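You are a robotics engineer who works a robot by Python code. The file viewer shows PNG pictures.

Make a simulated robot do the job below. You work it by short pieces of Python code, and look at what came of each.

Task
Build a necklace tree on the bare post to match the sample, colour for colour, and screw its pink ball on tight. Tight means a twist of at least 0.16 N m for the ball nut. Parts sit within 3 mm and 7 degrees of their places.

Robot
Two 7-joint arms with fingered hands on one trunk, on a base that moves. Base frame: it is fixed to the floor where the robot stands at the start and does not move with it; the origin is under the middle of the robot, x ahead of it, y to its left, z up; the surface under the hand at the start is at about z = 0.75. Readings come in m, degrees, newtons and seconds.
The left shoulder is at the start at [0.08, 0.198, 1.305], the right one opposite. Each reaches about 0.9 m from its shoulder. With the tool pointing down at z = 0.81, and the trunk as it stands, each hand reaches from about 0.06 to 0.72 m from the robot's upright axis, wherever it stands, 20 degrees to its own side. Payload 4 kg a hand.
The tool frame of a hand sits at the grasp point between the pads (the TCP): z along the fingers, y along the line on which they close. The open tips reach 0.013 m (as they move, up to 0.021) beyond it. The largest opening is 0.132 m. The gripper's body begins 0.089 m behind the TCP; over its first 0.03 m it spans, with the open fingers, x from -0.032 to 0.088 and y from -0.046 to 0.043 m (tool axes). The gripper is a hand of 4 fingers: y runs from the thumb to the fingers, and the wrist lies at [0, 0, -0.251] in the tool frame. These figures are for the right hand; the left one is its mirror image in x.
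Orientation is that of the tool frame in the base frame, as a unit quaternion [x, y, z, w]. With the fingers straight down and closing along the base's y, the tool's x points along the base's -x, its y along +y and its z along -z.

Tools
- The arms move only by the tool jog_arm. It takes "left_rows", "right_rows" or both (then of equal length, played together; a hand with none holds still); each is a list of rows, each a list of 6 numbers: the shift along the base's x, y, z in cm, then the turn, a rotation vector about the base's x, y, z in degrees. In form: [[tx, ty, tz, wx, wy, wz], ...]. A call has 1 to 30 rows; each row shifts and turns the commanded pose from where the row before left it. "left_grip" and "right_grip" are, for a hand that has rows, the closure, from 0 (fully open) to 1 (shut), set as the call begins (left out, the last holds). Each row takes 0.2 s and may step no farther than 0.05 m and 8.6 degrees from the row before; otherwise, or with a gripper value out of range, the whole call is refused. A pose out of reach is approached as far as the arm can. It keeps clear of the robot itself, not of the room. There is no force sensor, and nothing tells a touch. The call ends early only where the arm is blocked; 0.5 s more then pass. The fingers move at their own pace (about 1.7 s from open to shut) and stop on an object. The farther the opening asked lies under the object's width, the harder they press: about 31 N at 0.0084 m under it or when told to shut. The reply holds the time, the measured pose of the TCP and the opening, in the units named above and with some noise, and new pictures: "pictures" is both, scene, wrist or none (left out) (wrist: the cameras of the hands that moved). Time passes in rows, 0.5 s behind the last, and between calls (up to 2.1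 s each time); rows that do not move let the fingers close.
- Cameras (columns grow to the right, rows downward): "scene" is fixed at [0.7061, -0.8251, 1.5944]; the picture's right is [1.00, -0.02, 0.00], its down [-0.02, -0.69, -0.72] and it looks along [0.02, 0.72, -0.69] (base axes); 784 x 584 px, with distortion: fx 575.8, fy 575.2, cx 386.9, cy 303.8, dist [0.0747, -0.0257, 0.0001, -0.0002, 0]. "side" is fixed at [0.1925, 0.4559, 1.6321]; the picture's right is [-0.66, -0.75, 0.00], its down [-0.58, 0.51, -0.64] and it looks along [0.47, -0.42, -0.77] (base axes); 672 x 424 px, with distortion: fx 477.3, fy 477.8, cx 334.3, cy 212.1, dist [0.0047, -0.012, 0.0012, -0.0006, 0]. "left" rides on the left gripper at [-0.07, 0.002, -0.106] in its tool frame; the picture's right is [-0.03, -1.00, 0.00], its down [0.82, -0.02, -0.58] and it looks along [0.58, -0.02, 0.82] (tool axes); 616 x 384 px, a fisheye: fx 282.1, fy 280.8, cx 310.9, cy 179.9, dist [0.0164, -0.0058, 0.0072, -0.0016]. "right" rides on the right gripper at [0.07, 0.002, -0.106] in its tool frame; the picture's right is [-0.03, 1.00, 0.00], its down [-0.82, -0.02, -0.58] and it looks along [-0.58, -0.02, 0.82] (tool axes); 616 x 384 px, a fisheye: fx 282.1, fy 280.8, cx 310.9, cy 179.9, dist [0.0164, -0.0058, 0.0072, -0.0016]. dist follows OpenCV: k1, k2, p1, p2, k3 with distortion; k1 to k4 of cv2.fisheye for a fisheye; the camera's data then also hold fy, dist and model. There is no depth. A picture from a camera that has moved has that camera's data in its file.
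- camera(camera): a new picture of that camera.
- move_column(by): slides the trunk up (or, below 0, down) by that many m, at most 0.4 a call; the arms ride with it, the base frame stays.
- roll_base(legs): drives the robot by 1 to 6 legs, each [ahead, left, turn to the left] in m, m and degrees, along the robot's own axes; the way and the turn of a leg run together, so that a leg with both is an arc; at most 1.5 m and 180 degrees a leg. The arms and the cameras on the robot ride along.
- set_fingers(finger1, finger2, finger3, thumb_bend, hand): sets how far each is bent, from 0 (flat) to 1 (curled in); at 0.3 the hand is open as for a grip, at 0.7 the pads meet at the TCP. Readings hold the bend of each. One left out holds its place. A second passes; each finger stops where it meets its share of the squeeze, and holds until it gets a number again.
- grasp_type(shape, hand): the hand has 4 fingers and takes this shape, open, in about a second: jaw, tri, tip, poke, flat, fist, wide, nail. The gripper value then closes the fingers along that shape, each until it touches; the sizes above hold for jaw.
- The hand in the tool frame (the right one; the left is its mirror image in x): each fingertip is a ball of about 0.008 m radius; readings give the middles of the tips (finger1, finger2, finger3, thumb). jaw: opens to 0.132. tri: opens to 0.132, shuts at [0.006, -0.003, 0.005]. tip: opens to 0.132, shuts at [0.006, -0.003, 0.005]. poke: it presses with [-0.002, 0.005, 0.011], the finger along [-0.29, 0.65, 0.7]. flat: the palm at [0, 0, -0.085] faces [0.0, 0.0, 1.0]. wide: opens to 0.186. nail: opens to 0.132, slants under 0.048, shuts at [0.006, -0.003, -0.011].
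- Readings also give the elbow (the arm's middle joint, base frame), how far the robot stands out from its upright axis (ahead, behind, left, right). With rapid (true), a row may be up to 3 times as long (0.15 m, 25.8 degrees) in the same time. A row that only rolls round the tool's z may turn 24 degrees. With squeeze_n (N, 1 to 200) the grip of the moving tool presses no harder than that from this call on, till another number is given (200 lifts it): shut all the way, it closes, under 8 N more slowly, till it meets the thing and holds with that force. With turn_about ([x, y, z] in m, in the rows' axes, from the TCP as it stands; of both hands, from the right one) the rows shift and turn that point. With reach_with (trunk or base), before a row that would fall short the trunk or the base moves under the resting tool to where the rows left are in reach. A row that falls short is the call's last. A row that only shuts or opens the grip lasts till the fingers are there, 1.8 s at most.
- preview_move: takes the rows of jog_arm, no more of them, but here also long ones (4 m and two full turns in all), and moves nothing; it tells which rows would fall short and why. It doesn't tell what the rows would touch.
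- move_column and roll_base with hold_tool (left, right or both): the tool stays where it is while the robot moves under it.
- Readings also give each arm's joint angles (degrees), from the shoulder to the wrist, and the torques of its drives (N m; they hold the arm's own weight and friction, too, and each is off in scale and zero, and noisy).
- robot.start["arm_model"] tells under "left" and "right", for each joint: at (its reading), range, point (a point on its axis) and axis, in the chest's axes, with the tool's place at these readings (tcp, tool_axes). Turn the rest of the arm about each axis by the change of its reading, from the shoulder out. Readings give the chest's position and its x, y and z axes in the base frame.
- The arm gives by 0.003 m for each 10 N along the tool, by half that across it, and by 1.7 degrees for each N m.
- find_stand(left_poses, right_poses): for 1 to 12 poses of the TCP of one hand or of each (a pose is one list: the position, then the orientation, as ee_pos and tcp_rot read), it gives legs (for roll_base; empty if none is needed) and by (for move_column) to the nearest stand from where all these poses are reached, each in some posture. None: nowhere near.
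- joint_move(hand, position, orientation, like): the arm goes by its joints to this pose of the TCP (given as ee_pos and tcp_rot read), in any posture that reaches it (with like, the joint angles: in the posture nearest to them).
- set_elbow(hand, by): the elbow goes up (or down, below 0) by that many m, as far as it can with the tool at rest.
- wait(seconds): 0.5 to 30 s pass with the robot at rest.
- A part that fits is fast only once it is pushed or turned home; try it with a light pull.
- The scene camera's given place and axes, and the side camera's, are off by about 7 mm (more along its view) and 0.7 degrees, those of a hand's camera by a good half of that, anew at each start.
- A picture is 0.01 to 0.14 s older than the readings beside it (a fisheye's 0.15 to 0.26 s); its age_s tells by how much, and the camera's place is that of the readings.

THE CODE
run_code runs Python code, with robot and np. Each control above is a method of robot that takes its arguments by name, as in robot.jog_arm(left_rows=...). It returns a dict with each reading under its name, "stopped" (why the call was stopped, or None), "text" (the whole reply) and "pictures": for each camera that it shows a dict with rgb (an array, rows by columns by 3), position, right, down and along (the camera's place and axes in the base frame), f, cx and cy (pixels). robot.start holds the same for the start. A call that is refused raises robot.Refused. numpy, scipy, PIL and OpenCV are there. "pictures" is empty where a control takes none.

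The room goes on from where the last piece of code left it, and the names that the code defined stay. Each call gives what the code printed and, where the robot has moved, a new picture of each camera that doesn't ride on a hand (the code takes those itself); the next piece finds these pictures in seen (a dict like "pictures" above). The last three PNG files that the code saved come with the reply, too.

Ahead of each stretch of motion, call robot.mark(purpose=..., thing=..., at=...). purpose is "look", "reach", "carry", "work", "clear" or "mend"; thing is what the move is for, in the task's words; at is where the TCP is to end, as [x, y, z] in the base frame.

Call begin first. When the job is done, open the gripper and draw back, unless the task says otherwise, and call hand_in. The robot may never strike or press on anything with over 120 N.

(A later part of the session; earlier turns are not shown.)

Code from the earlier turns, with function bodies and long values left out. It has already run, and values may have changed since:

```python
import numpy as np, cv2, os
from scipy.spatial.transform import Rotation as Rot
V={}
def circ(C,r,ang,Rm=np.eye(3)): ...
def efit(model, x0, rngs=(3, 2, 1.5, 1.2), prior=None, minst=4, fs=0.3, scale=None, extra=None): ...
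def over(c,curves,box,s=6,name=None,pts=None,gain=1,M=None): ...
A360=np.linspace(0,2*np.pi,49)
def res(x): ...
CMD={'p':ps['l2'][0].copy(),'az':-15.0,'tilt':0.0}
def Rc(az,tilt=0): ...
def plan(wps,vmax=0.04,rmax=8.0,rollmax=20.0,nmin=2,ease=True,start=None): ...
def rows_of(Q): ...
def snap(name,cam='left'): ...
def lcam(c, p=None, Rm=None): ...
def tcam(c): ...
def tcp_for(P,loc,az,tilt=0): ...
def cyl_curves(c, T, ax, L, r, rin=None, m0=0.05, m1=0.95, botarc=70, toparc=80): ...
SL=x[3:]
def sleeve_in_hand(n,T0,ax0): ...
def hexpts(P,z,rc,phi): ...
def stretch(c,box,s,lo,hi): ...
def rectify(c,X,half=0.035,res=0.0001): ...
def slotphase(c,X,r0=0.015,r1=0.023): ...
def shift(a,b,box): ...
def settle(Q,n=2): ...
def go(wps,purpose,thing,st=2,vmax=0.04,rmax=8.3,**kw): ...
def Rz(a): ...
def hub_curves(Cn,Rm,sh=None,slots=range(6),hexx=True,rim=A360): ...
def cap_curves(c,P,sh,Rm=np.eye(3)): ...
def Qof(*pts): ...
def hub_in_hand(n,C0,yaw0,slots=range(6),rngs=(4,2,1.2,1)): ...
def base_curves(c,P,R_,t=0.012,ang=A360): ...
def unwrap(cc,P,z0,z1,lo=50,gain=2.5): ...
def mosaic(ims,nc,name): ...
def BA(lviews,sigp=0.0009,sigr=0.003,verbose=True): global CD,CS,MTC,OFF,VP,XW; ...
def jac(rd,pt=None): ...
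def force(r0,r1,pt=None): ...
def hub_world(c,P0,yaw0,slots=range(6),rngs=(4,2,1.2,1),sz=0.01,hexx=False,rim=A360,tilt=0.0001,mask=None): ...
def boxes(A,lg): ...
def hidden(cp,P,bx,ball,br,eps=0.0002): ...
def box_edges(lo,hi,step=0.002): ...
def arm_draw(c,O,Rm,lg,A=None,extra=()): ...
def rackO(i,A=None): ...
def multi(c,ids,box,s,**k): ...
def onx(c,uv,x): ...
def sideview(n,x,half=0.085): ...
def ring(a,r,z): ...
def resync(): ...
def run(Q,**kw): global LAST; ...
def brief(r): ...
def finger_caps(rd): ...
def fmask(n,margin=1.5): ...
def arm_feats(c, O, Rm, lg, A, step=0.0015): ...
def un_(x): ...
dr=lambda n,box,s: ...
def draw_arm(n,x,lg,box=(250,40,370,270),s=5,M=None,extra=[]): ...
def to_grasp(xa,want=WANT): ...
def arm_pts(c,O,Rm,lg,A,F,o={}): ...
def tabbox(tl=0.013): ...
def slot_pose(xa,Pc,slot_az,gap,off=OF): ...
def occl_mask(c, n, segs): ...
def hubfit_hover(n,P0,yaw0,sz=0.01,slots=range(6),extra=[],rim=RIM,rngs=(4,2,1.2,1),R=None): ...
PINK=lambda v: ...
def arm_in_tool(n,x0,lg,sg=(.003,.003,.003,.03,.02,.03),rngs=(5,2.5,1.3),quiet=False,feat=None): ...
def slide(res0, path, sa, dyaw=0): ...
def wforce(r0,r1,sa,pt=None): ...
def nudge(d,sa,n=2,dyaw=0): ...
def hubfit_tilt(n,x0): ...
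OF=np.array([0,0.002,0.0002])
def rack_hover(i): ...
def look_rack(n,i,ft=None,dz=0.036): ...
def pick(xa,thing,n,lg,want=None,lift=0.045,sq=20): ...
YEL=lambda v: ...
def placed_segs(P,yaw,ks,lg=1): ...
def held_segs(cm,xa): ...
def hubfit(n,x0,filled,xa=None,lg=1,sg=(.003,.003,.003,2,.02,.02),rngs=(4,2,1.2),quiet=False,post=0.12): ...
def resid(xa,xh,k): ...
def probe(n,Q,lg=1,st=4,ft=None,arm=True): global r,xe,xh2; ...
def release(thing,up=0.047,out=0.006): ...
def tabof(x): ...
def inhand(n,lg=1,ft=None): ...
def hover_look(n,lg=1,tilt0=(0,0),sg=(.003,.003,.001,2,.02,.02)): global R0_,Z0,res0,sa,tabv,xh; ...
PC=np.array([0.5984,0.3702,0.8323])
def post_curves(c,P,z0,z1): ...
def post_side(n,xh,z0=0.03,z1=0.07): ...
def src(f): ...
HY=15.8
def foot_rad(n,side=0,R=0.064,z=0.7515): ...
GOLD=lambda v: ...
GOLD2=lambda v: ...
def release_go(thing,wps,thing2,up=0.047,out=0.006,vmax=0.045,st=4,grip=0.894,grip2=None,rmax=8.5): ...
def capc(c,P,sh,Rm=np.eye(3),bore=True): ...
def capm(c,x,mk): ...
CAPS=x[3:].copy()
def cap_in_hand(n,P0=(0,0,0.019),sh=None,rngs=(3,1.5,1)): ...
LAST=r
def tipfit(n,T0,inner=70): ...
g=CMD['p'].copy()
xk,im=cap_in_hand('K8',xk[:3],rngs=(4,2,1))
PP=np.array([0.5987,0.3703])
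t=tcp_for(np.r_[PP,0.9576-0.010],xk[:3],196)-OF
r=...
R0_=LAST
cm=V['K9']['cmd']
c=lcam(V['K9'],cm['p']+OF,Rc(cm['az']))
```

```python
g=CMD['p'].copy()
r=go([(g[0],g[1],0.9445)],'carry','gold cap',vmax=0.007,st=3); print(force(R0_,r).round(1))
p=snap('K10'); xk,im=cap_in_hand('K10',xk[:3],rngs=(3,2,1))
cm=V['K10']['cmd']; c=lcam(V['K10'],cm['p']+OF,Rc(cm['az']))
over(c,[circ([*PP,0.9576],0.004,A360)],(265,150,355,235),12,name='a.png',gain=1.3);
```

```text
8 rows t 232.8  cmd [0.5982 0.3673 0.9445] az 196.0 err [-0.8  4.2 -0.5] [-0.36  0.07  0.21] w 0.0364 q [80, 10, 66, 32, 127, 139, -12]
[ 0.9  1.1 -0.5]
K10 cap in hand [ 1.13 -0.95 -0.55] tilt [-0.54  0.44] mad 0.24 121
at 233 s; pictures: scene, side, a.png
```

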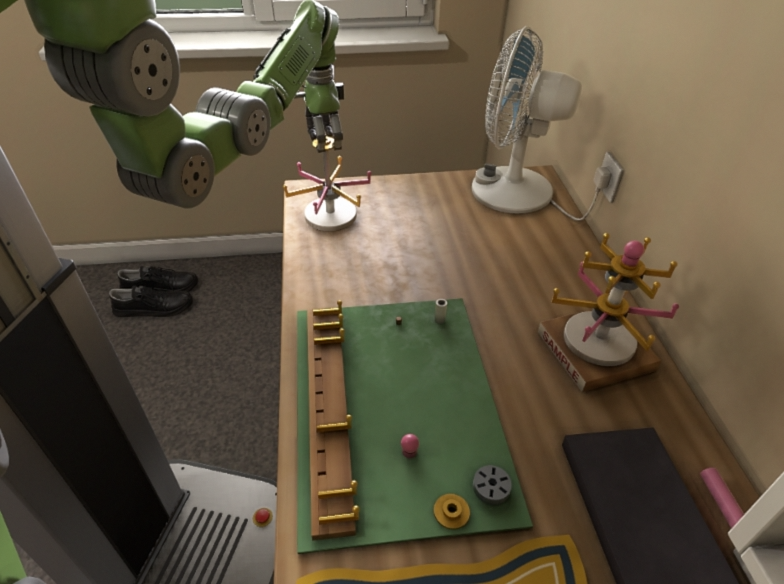

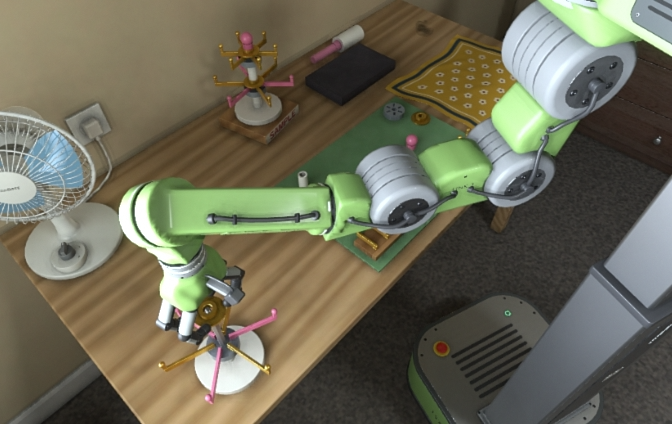

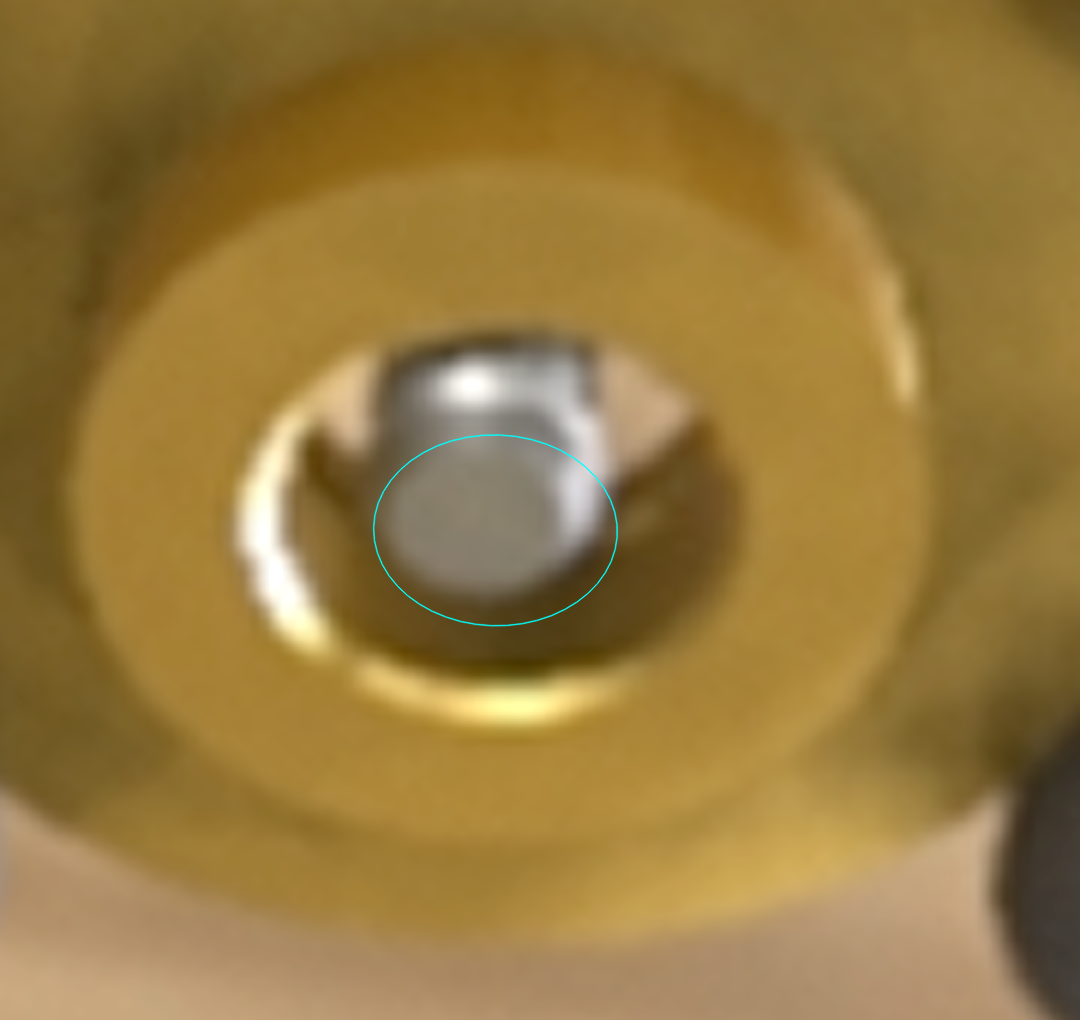

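```python
g=CMD['p']+Rc(196)@[-0.0003,0.0004,0]
r=go([(g[0],g[1],0.932),(g[0],g[1],0.915),(g[0],g[1],0.8785)],'carry','gold cap',vmax=0.009,st=2); print(force(R0_,r).round(1),r['left_fingertips'])
p=snap('K11'); over(p,[],(150,40,470,384),4,name='a.png',gain=1.3);
```

```text
12 rows t 235.3  cmd [0.5981 0.3668 0.8785] az 196.0 err [0.5 3.1 0.6] [-0.24  0.08  0.21] w 0.0361 q [80, 10, 55, 37, 134, 128, -5]
[3.5 1.8 0.9] [[-0.0183, 0.0267, -0.0111], [0.018, 0.0257, -0.0114], [0.0183, -0.0268, -0.011], [-0.019, -0.0266, -0.011]]
at 235 s; pictures: scene, side, a.png
```

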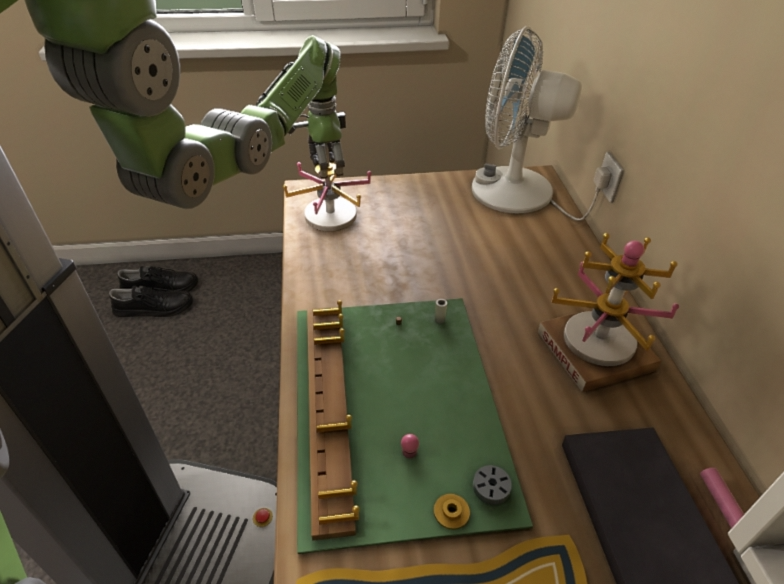

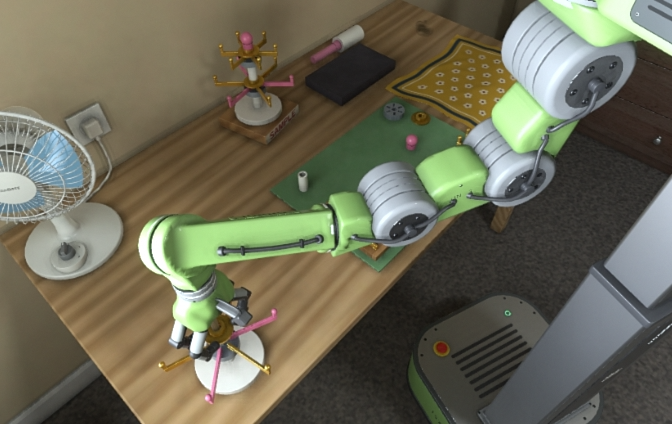

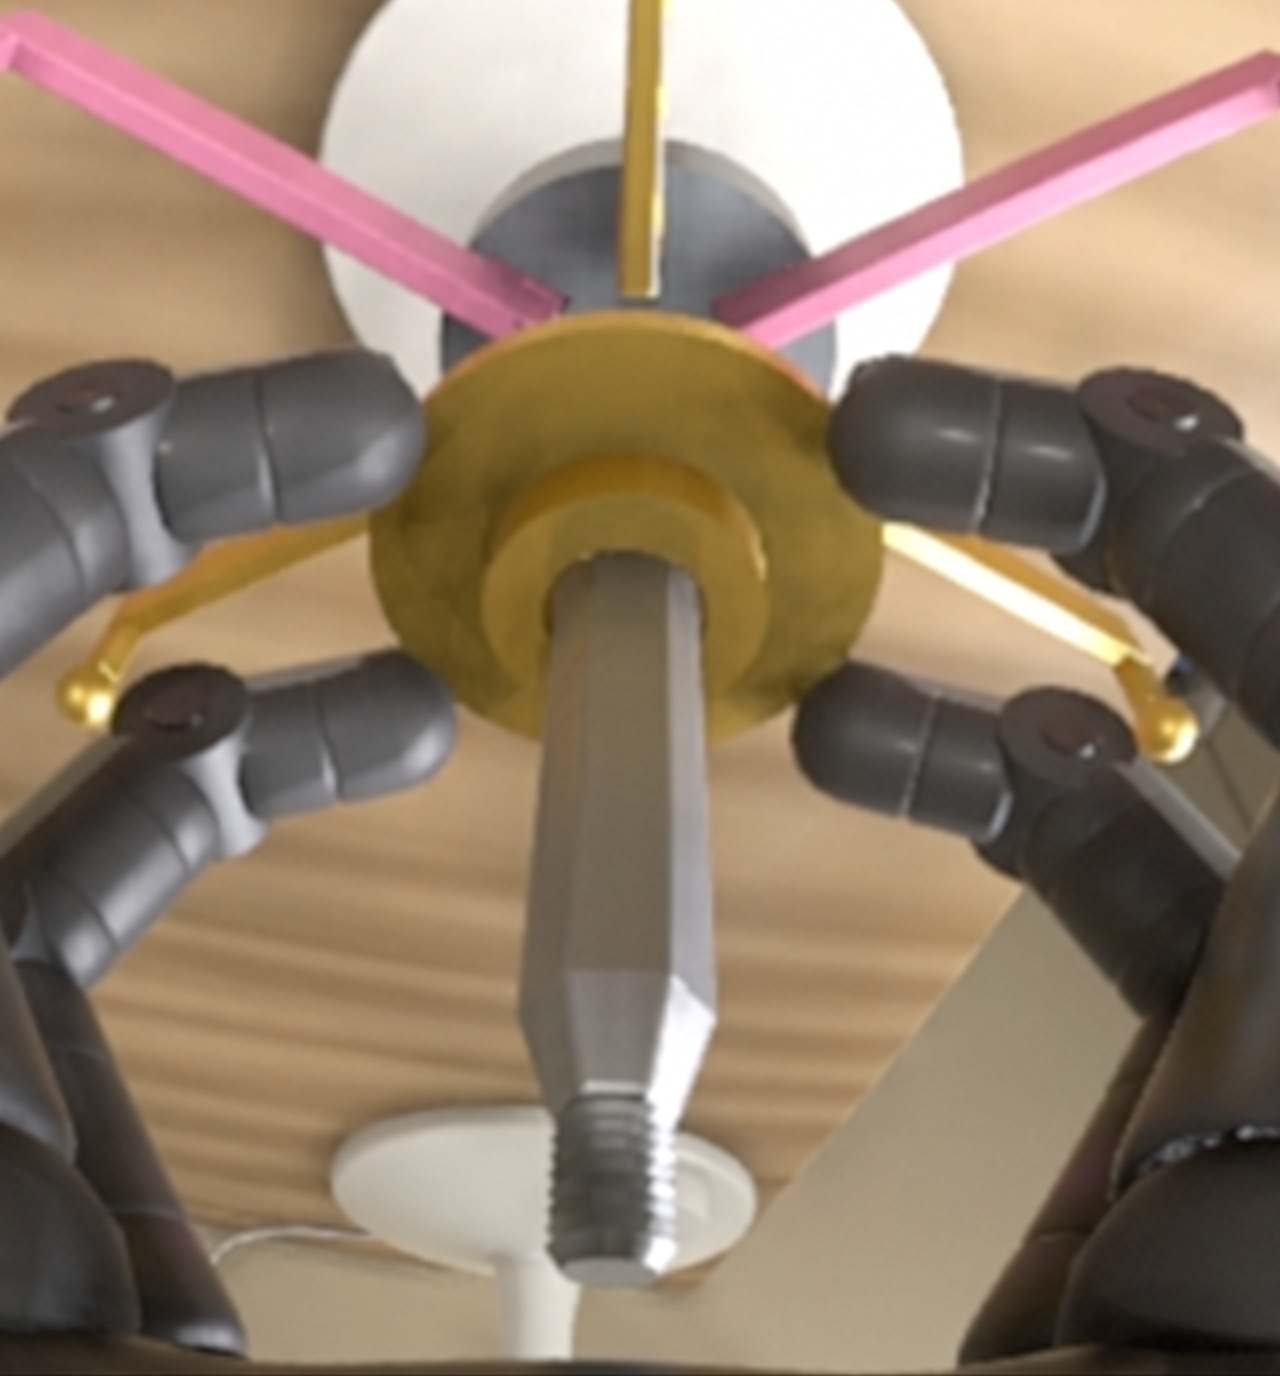

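```python
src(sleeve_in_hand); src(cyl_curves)
g=CMD['p'].copy(); e=np.r_[g[:2],0.985]
robot.mark(purpose='clear',thing='gold cap',at=e.round(4).tolist())
Q=np.vstack([Qof(g+[0,0,.0002],g+[0,0,.0004],g+[0,0,.001]),plan([tuple(e)],vmax=0.03,start=dict(CMD,p=g+[0,0,.001]))[1:]])
r=run(settle(Q,1),left_grip=0.62)
p=snap('K12'); over(p,[],(170,10,450,260),5,name='a.png',gain=1.3);
```

```text
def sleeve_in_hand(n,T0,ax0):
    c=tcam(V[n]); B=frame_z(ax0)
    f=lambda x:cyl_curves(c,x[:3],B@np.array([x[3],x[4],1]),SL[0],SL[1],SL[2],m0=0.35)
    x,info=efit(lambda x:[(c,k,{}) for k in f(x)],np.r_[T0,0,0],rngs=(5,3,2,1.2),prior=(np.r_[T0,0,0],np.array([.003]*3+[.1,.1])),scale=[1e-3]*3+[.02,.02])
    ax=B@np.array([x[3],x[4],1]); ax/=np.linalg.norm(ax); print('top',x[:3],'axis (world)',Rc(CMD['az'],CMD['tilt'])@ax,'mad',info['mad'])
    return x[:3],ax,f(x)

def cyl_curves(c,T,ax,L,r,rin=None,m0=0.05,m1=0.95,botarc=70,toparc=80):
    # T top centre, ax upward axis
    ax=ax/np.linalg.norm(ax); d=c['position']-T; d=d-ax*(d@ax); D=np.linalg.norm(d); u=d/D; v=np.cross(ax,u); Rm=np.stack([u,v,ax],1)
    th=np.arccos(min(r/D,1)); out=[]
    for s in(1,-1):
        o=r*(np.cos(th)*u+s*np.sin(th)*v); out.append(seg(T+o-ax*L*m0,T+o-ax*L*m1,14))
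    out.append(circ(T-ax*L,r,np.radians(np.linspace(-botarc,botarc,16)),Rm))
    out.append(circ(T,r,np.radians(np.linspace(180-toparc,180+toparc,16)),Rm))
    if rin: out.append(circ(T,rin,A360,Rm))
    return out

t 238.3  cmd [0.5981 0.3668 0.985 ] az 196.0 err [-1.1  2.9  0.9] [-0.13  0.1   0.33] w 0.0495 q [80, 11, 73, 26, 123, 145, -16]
at 238 s; pictures: scene, side, a.png
```

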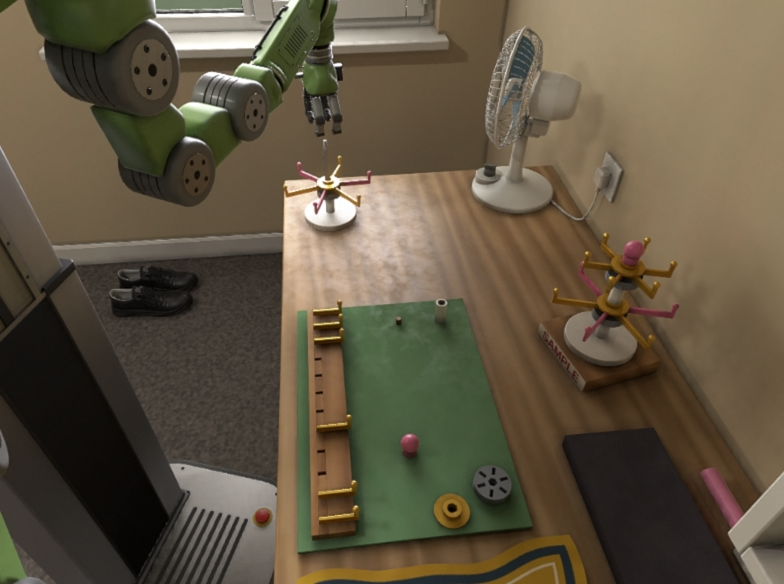

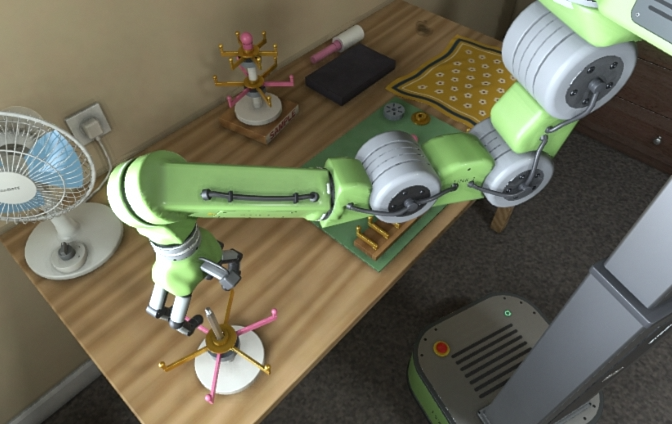

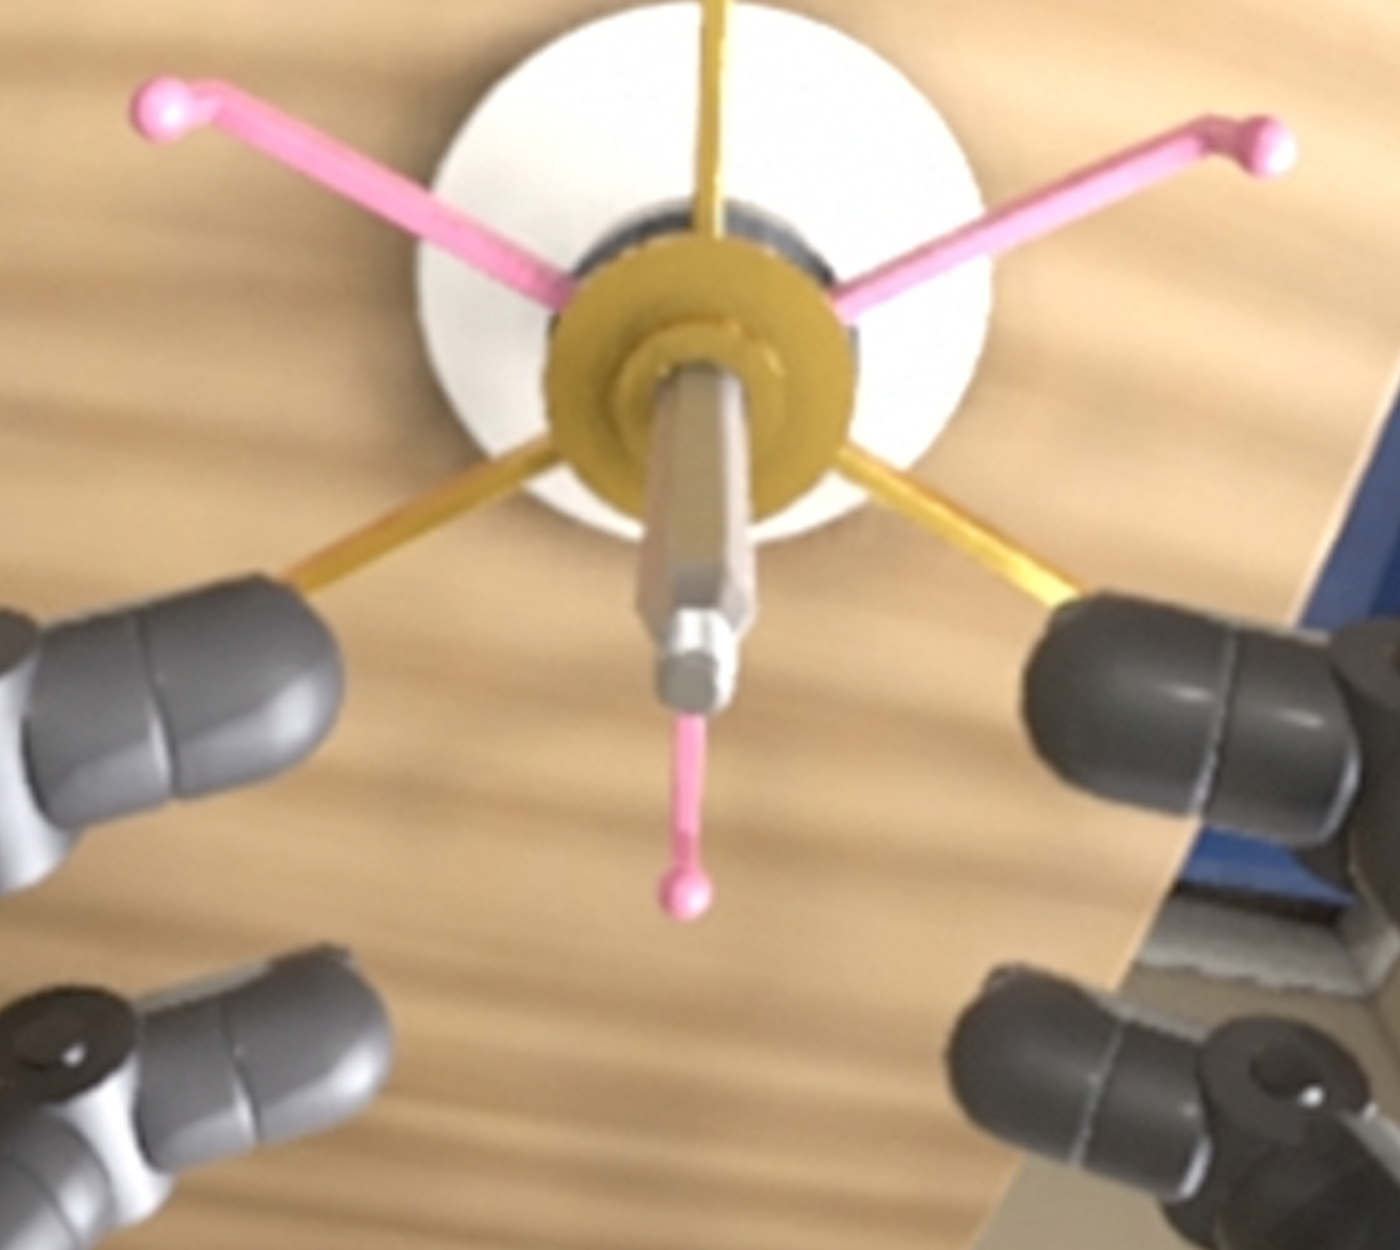

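```python
n='K12'; cm=V[n]['cmd']; cw=lcam(V[n],cm['p']+OF,Rc(cm['az'])); mk=occl_mask(cw,n,[(np.r_[PP,0.857],np.r_[PP,0.957],0.007)]); x0=np.r_[PP,0.8455,CAPS]
x,info=efit(lambda x:[(a,b,dict(o,mask=mk)) for a,b,o in capm(cw,x,mk)[:4]],x0,rngs=(3,1.5,1),prior=(x0,np.array([.0006,.0006,.003,.0001,.0001,.0001,.0001,.0001])),scale=[1e-3]*8,minst=0.5)
print('cap1',(x[:3]*1e3).round(2),info['mad'],info['n'])
SB=np.array([0.8368,-0.0085,0.8086]); FARv=np.array([0.018,0,0.005])
g=tcp_for(SB-[0,0,0.011],FARv,196)-np.array([0,0.002,0.0002]); print(g)
robot.mark(purpose='reach',thing='white sleeve',at=(g+[0,0,0.04]).round(4).tolist())
LAST=robot.grasp_type(shape='jaw',hand='left')
r=go([(0.66,0.27,0.975),(0.79,0.04,0.885),(g[0],g[1],g[2]+0.04)],'reach','white sleeve',vmax=0.045,st=4,left_grip=0.68)
p=snap('M1'); cm=V['M1']['cmd']; c=lcam(V['M1'],cm['p']+OF,Rc(cm['az']))
f=lambda x:cyl_curves(c,x[:3],np.array([x[3],x[4],1]),SL[0],SL[1],SL[2]); x0=np.r_[SB,0,0]
x,info=efit(lambda x:[(c,k,{}) for k in f(x)],x0,rngs=(5,3,2,1.2),prior=(x0,np.array([.003,.003,.001,.02,.02])),scale=[1e-3]*3+[.02,.02]); print(x,info['mad'],SL)
over(c,f(x),(230,90,390,250),7,name='a.png',M=info['M']);
```

```text
cap1 [599.28 370.64 845.69] 0.20576495089792857 80
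[ 0.8195 -0.0155  0.8024]
17 rows t 242.8  cmd [ 0.8195 -0.0155  0.8424] az 196.0 err [-0.4  0.1 -0.4] [-0.13  0.1   0.33] w 0.0425 q [24, -4, 52, 58, 131, 133, 48]
[ 0.8373 -0.0081  0.8088 -0.0002  0.0009] 0.13534252504444733 [0.0494 0.0109 0.0075]
at 243 s; pictures: scene, side, a.png
```

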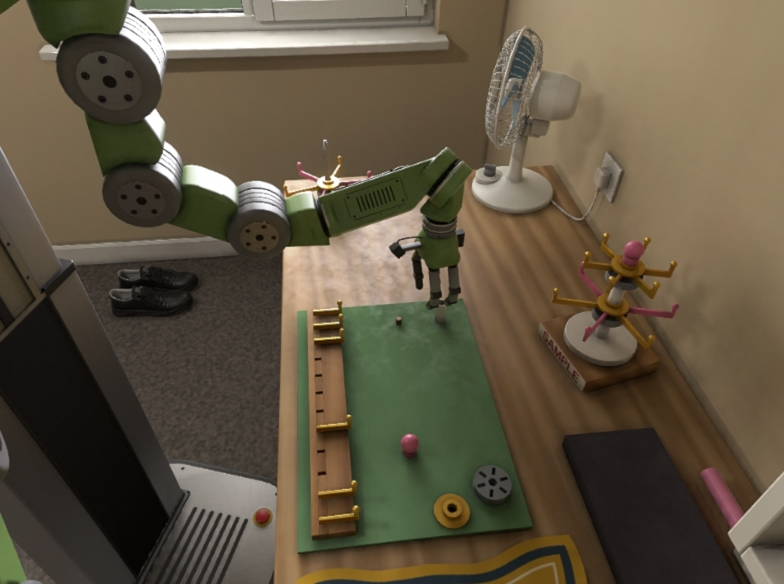

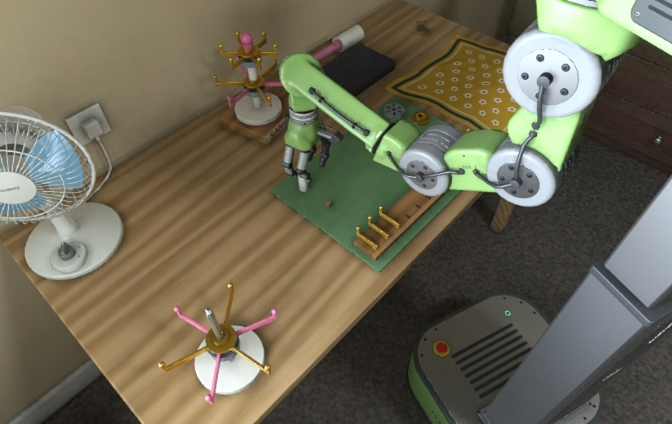

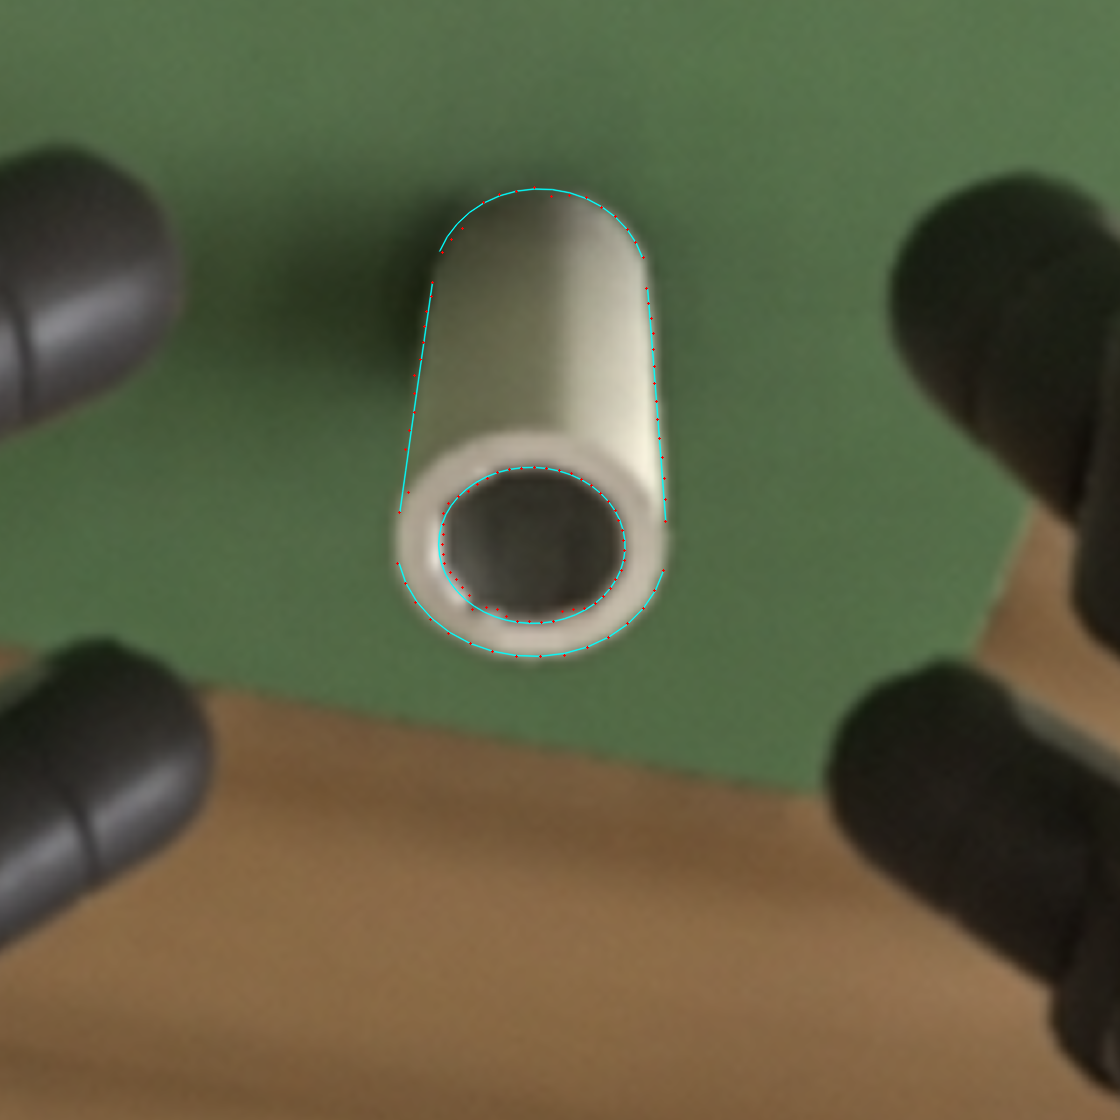

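```python
SB=x[:3].copy(); g=tcp_for(SB-[0,0,0.010],FARv,196)-OF
r=go([(g[0],g[1],g[2]+0.018),tuple(g)],'reach','white sleeve',vmax=0.013,st=2,squeeze_n=20)
LAST=robot.set_fingers(finger2=0.72,finger3=0.72,hand='left'); print(LAST['left_fingertips'])
r=go([(g[0],g[1],g[2]+0.04)],'carry','white sleeve',vmax=0.012,st=3); print(r['left_fingertips'])
p=snap('M2'); Ts,axs,cur=sleeve_in_hand('M2',[0.018,0,-0.005],np.array([0,0,-1.]))
over(tcam(V['M2']),cur,(230,120,390,280),7,name='a.png');
```

```text
7 rows t 244.3  cmd [ 0.82   -0.0151  0.8036] az 196.0 err [-1.1  1.5 -0.6] [-0.26  0.2   0.33] w 0.0425 q [25, -2, 45, 58, 136, 125, 53]
[[-0.0181, 0.0293, 0.005], [0.0183, 0.0161, 0.0057], [0.0184, -0.0169, 0.007], [-0.0175, -0.0287, 0.0046]]
9 rows t 247.4  cmd [ 0.82   -0.0151  0.8436] az 196.0 err [-0.8  1.5 -0.9] [-0.15  0.21  0.33] w 0.0426 q [25, -4, 51, 58, 131, 133, 48]
[[-0.0181, 0.0293, 0.005], [0.0183, 0.0161, 0.0057], [0.0184, -0.0169, 0.007], [-0.0175, -0.0287, 0.0046]]
top [ 0.0178 -0.0009 -0.0044] axis (world) [-0.0121  0.0454  0.9989] mad 0.1482471606700355
at 247 s; pictures: scene, side, a.png
```

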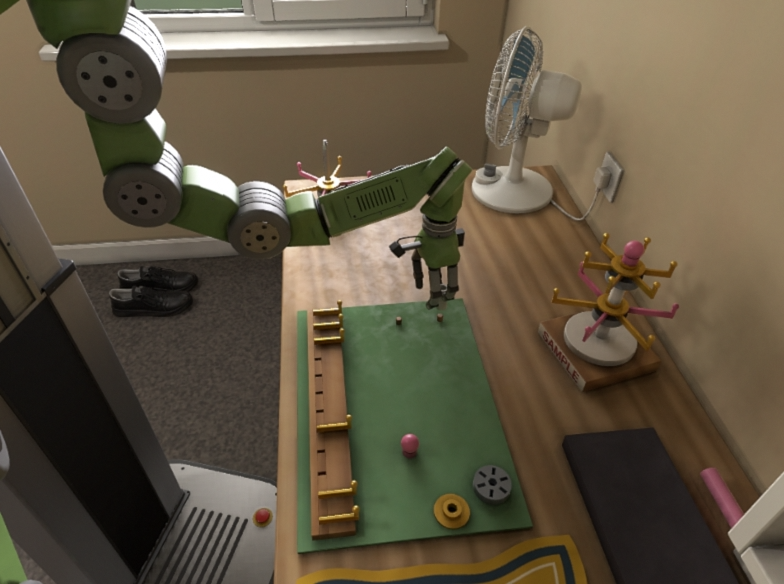

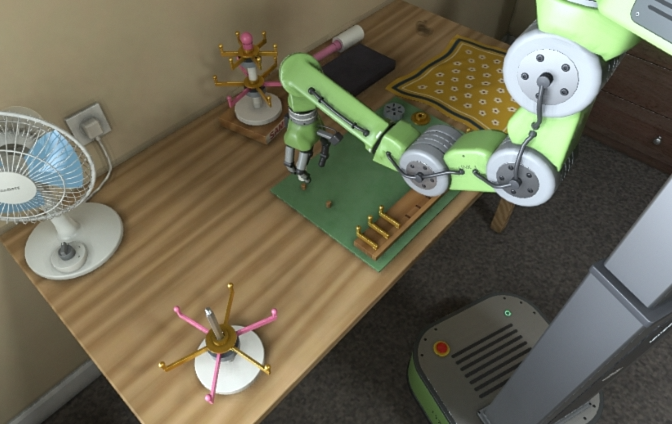

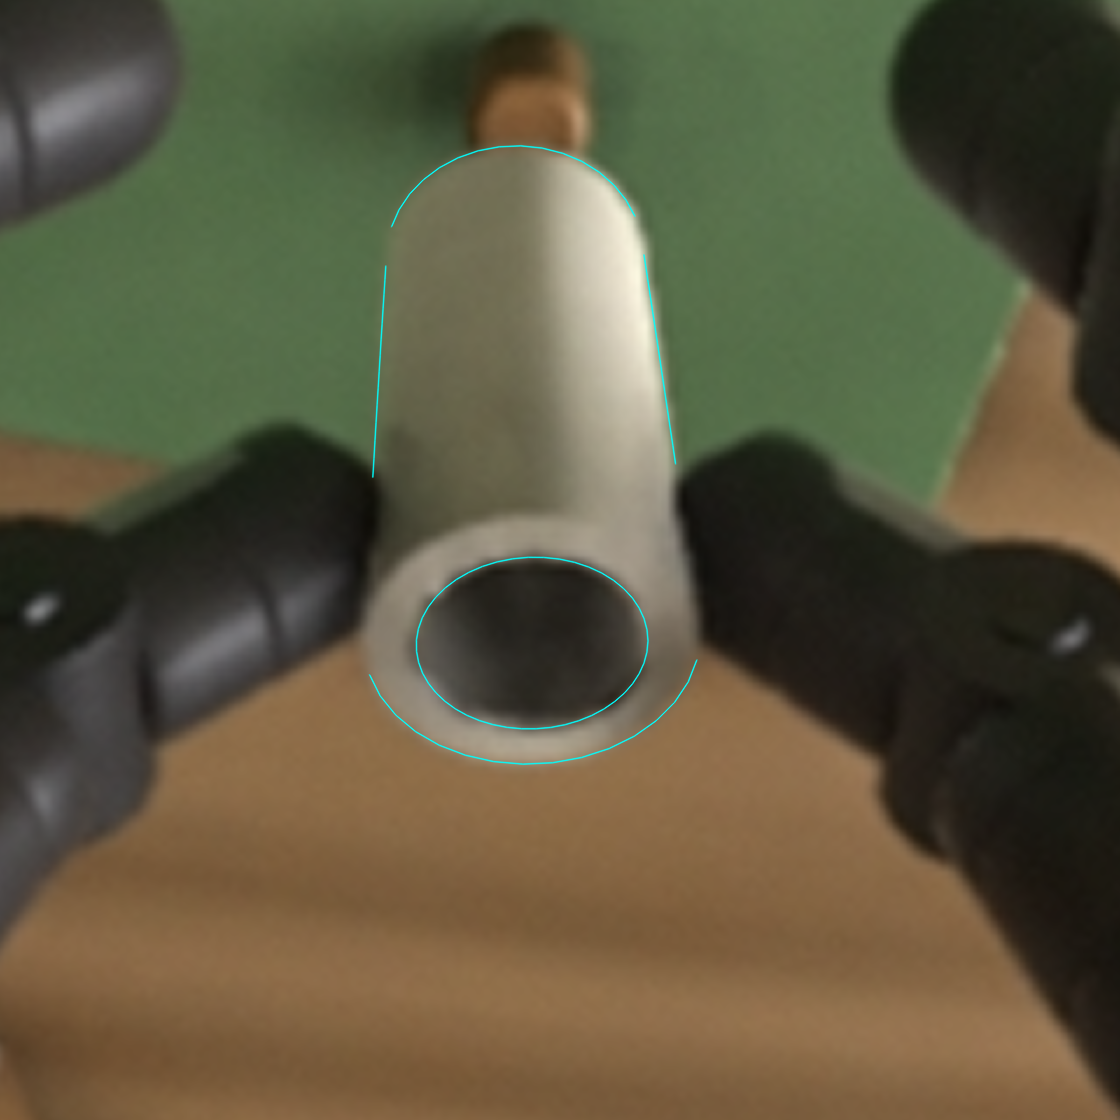

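```python
Bs=Ts-axs*SL[0]; print(Bs)
PP=np.array([0.5985,0.3702])
t=tcp_for(np.r_[PP,0.9576+0.006],Bs,196)-OF; print(t)
r=go([(0.80,0.03,0.89),(0.68,0.22,0.995),(t[0]+0.016,t[1]-0.035,t[2]+0.018),(t[0],t[1],t[2]+0.010),tuple(t)],'carry','white sleeve',vmax=0.04,st=3)
R0_=LAST; p=snap('M3'); Ts3,axs3,cur=sleeve_in_hand('M3',Ts,axs)
cm=V['M3']['cmd']; c=lcam(V['M3'],cm['p']+OF,Rc(cm['az']))
over(c,[circ([*PP,0.8494],CAPS[0],A360),circ([*PP,0.8573],CAPS[2],A360),circ([*PP,0.9576],0.004,A360)]+post_curves(c,np.r_[PP,0.83],0.86,0.9366),(240,50,380,240),7,name='a.png',gain=1.2);
```

```text
[0.0178 0.0014 0.0449]
[0.581  0.3646 1.0083]
18 rows t 251.1  cmd [0.581  0.3646 1.0083] az 196.0 err [-1.   2.9 -0.4] [-0.26  0.2   0.33] w 0.0426 q [82, 10, 80, 22, 120, 148, -21]
top [ 0.0183 -0.0011 -0.0041] axis (world) [-0.0096  0.0458  0.9989] mad 0.16375036717449903
at 251 s; pictures: scene, side, a.png
```

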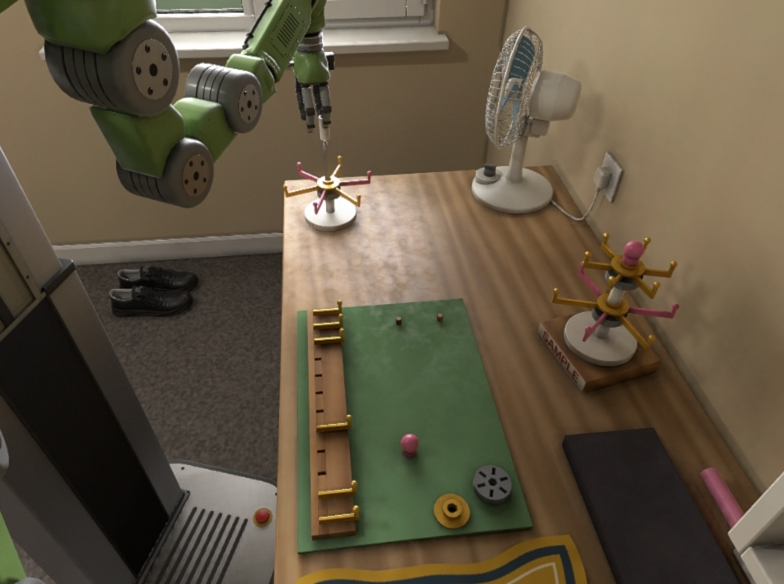

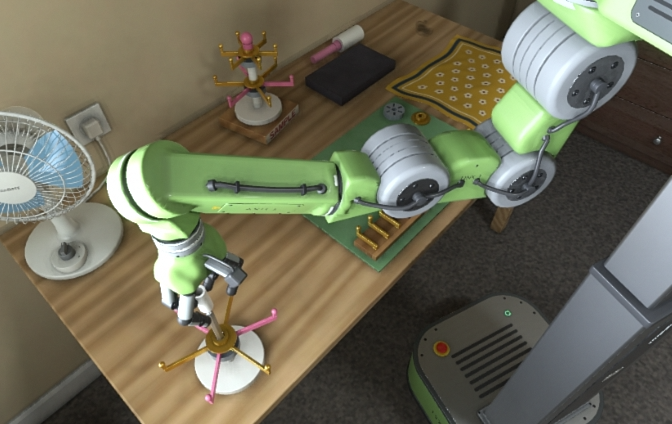

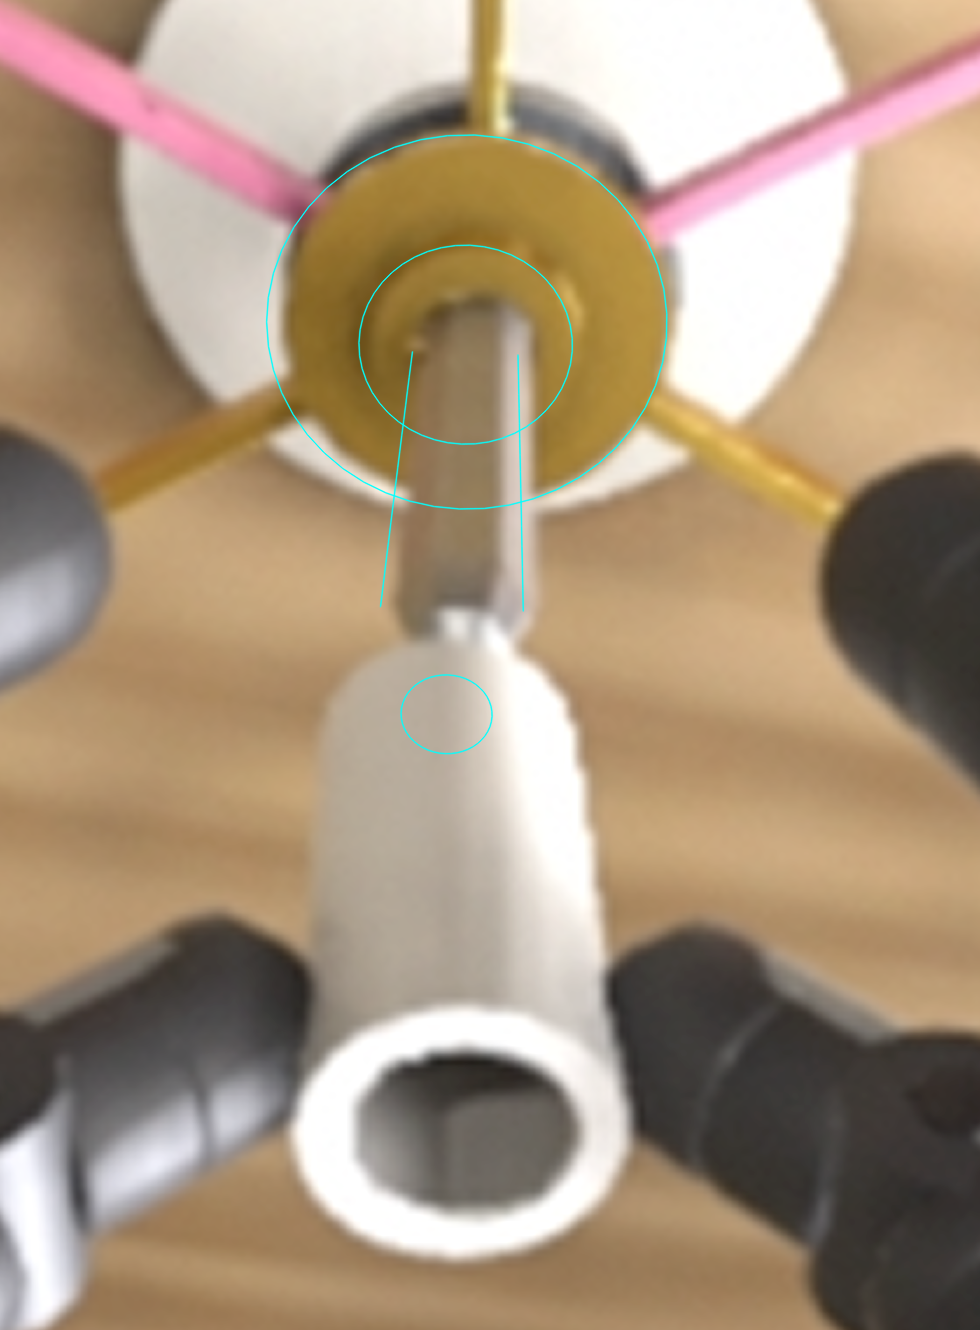

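```python
g=CMD['p'].copy(); Y=Rc(196)[:,1]; X=Rc(196)[:,0]
def at(dy,z,dx=-0.0004): q=g+Y*dy+X*dx; return (q[0],q[1],z)
r=go([at(-0.0011,g[2]-0.005),at(-0.0011,g[2]-0.026),at(0.0002,g[2]-0.05),at(0.0006,g[2]-0.075)],'carry','white sleeve',vmax=0.009,st=1); print(force(R0_,r).round(1))
p=snap('M4'); Ts4,axs4,cur=sleeve_in_hand('M4',Ts3,axs3)
over(tcam(V['M4']),cur,(230,100,390,300),6,name='a.png');
```

```text
12 rows t 253.6  cmd [0.5808 0.364  0.9333] az 196.0 err [-0.6  3.1 -0.1] [-0.47  0.05  0.21] w 0.0426 q [82, 7, 68, 33, 128, 138, -13]
[ 0.3 -1.3  0.1]
top [ 0.0171  0.     -0.0055] axis (world) [-0.0151  0.0159  0.9998] mad 0.18008336532629102
at 254 s; pictures: scene, side, a.png
```

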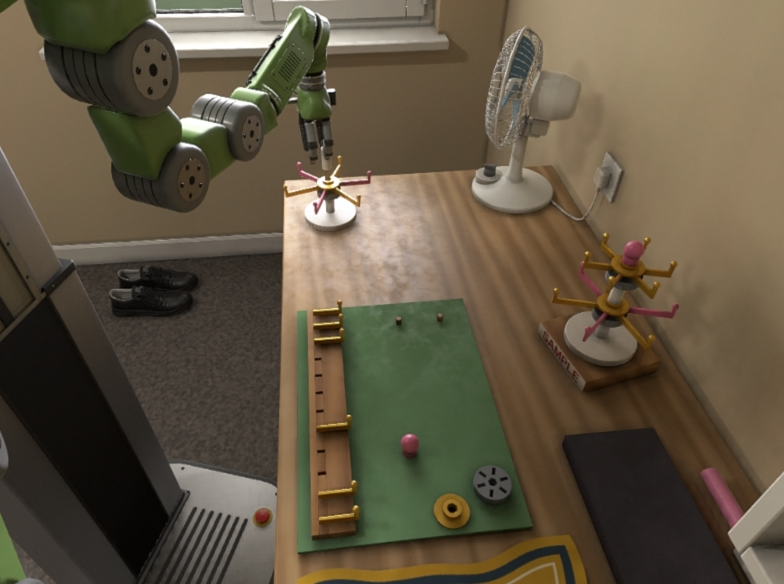

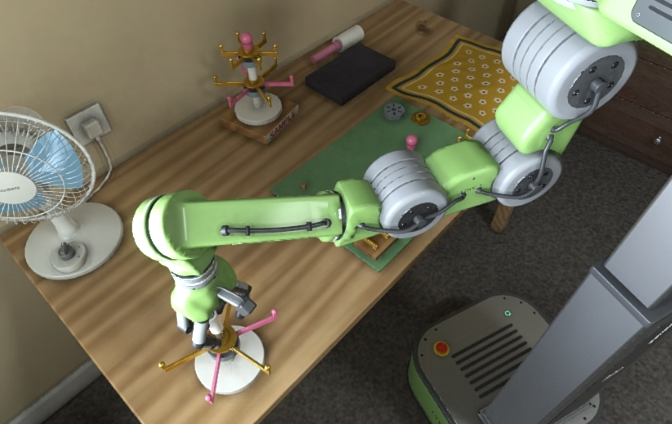

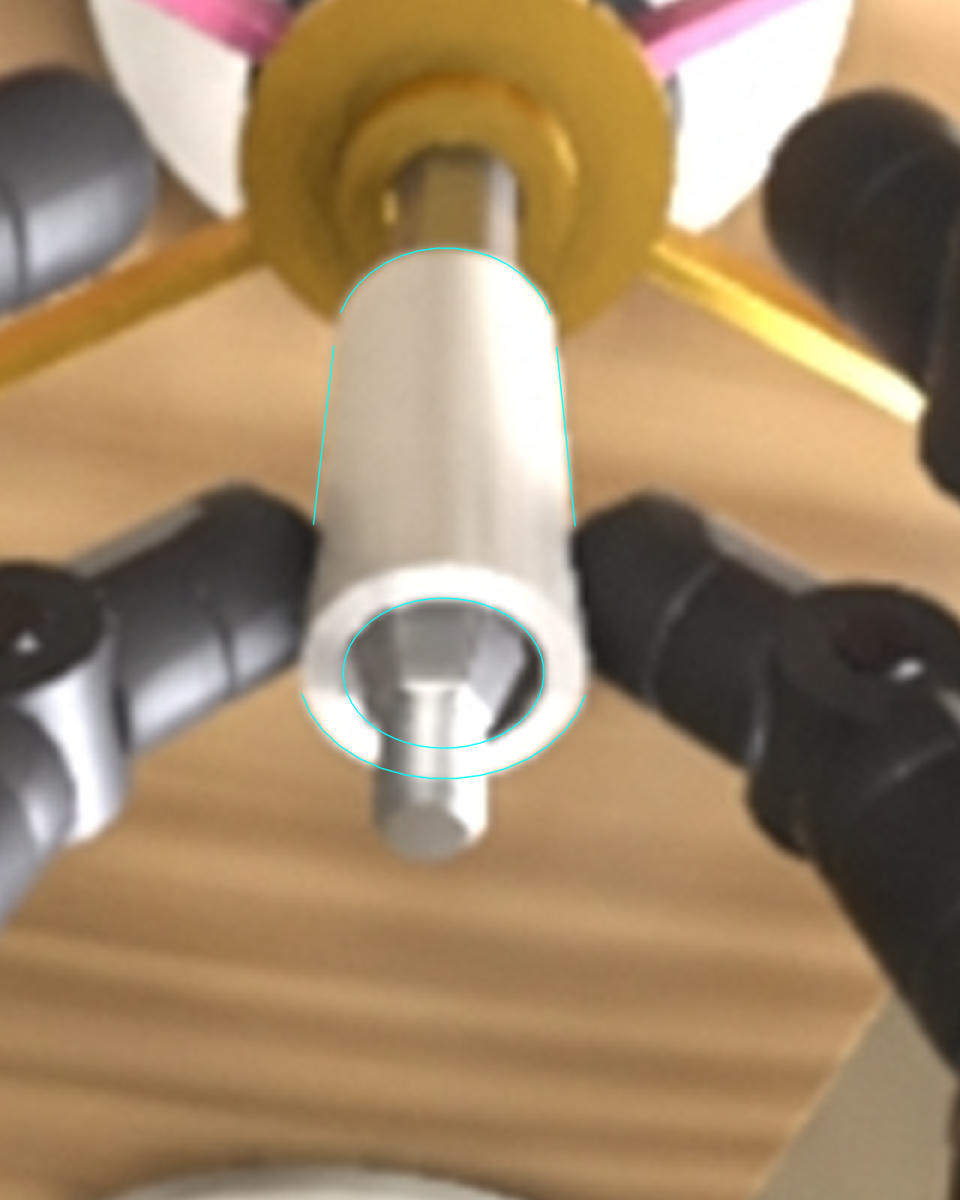

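```python
g=CMD['p'].copy()
r=go([(g[0],g[1]-0.0003,0.9025)],'carry','white sleeve',vmax=0.01,st=1); print(force(R0_,r).round(1))
g=CMD['p'].copy(); e=np.r_[g[:2],0.985]
robot.mark(purpose='clear',thing='white sleeve',at=e.round(4).tolist())
Q=np.vstack([Qof(g+[0,0,.0002],g+[0,0,.0004]),plan([tuple(e)],vmax=0.025,start=dict(CMD,p=g+[0,0,.0004]))[1:]])
r=run(Q,left_grip=0.68); p=snap('M5'); over(p,[],(200,20,420,240),5,name='a.png',gain=1.2)
H2=np.array([0.8825,-0.378,0.776])
qq=lambda az,t=0:Rot.from_matrix(Rc(az,t)).as_quat().tolist()
print(robot.find_stand(left_poses=[[0.8825,-0.378,0.7745]+qq(196),[0.8825,-0.378,0.82]+qq(196)])['text'])
Qp=plan([(0.70,0.2,0.97),(0.84,-0.2,0.87),(0.8825,-0.378,0.82),(0.8825,-0.378,0.7745)],vmax=0.045); print(robot.preview_move(left_rows=rows_of(Qp))['text'])
```

```text
7 rows t 255.3  cmd [0.5808 0.3637 0.9025] az 196.0 err [-0.3  3.6  0.7] [-0.23 -0.03  0.21] w 0.0426 q [82, 6, 63, 36, 131, 133, -9]
[-0.3 -0.4  1.7]
t 257.3  cmd [0.5808 0.3637 0.985 ] az 196.0 err [-1.2  1.9 -0.5] [-0.24  0.08  0.33] w 0.0428 q [82, 8, 76, 28, 121, 146, -19]
legs: [[0.15, 0.0, 0.0]]
by: 0.0
every row is in reach
left fingertips at the last pose, as now bent (base frame): [[0.873, -0.409, 0.77], [0.908, -0.399, 0.769], [0.891, -0.342, 0.769], [0.857, -0.353, 0.77]]
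at 257 s; pictures: scene, side, a.png
```

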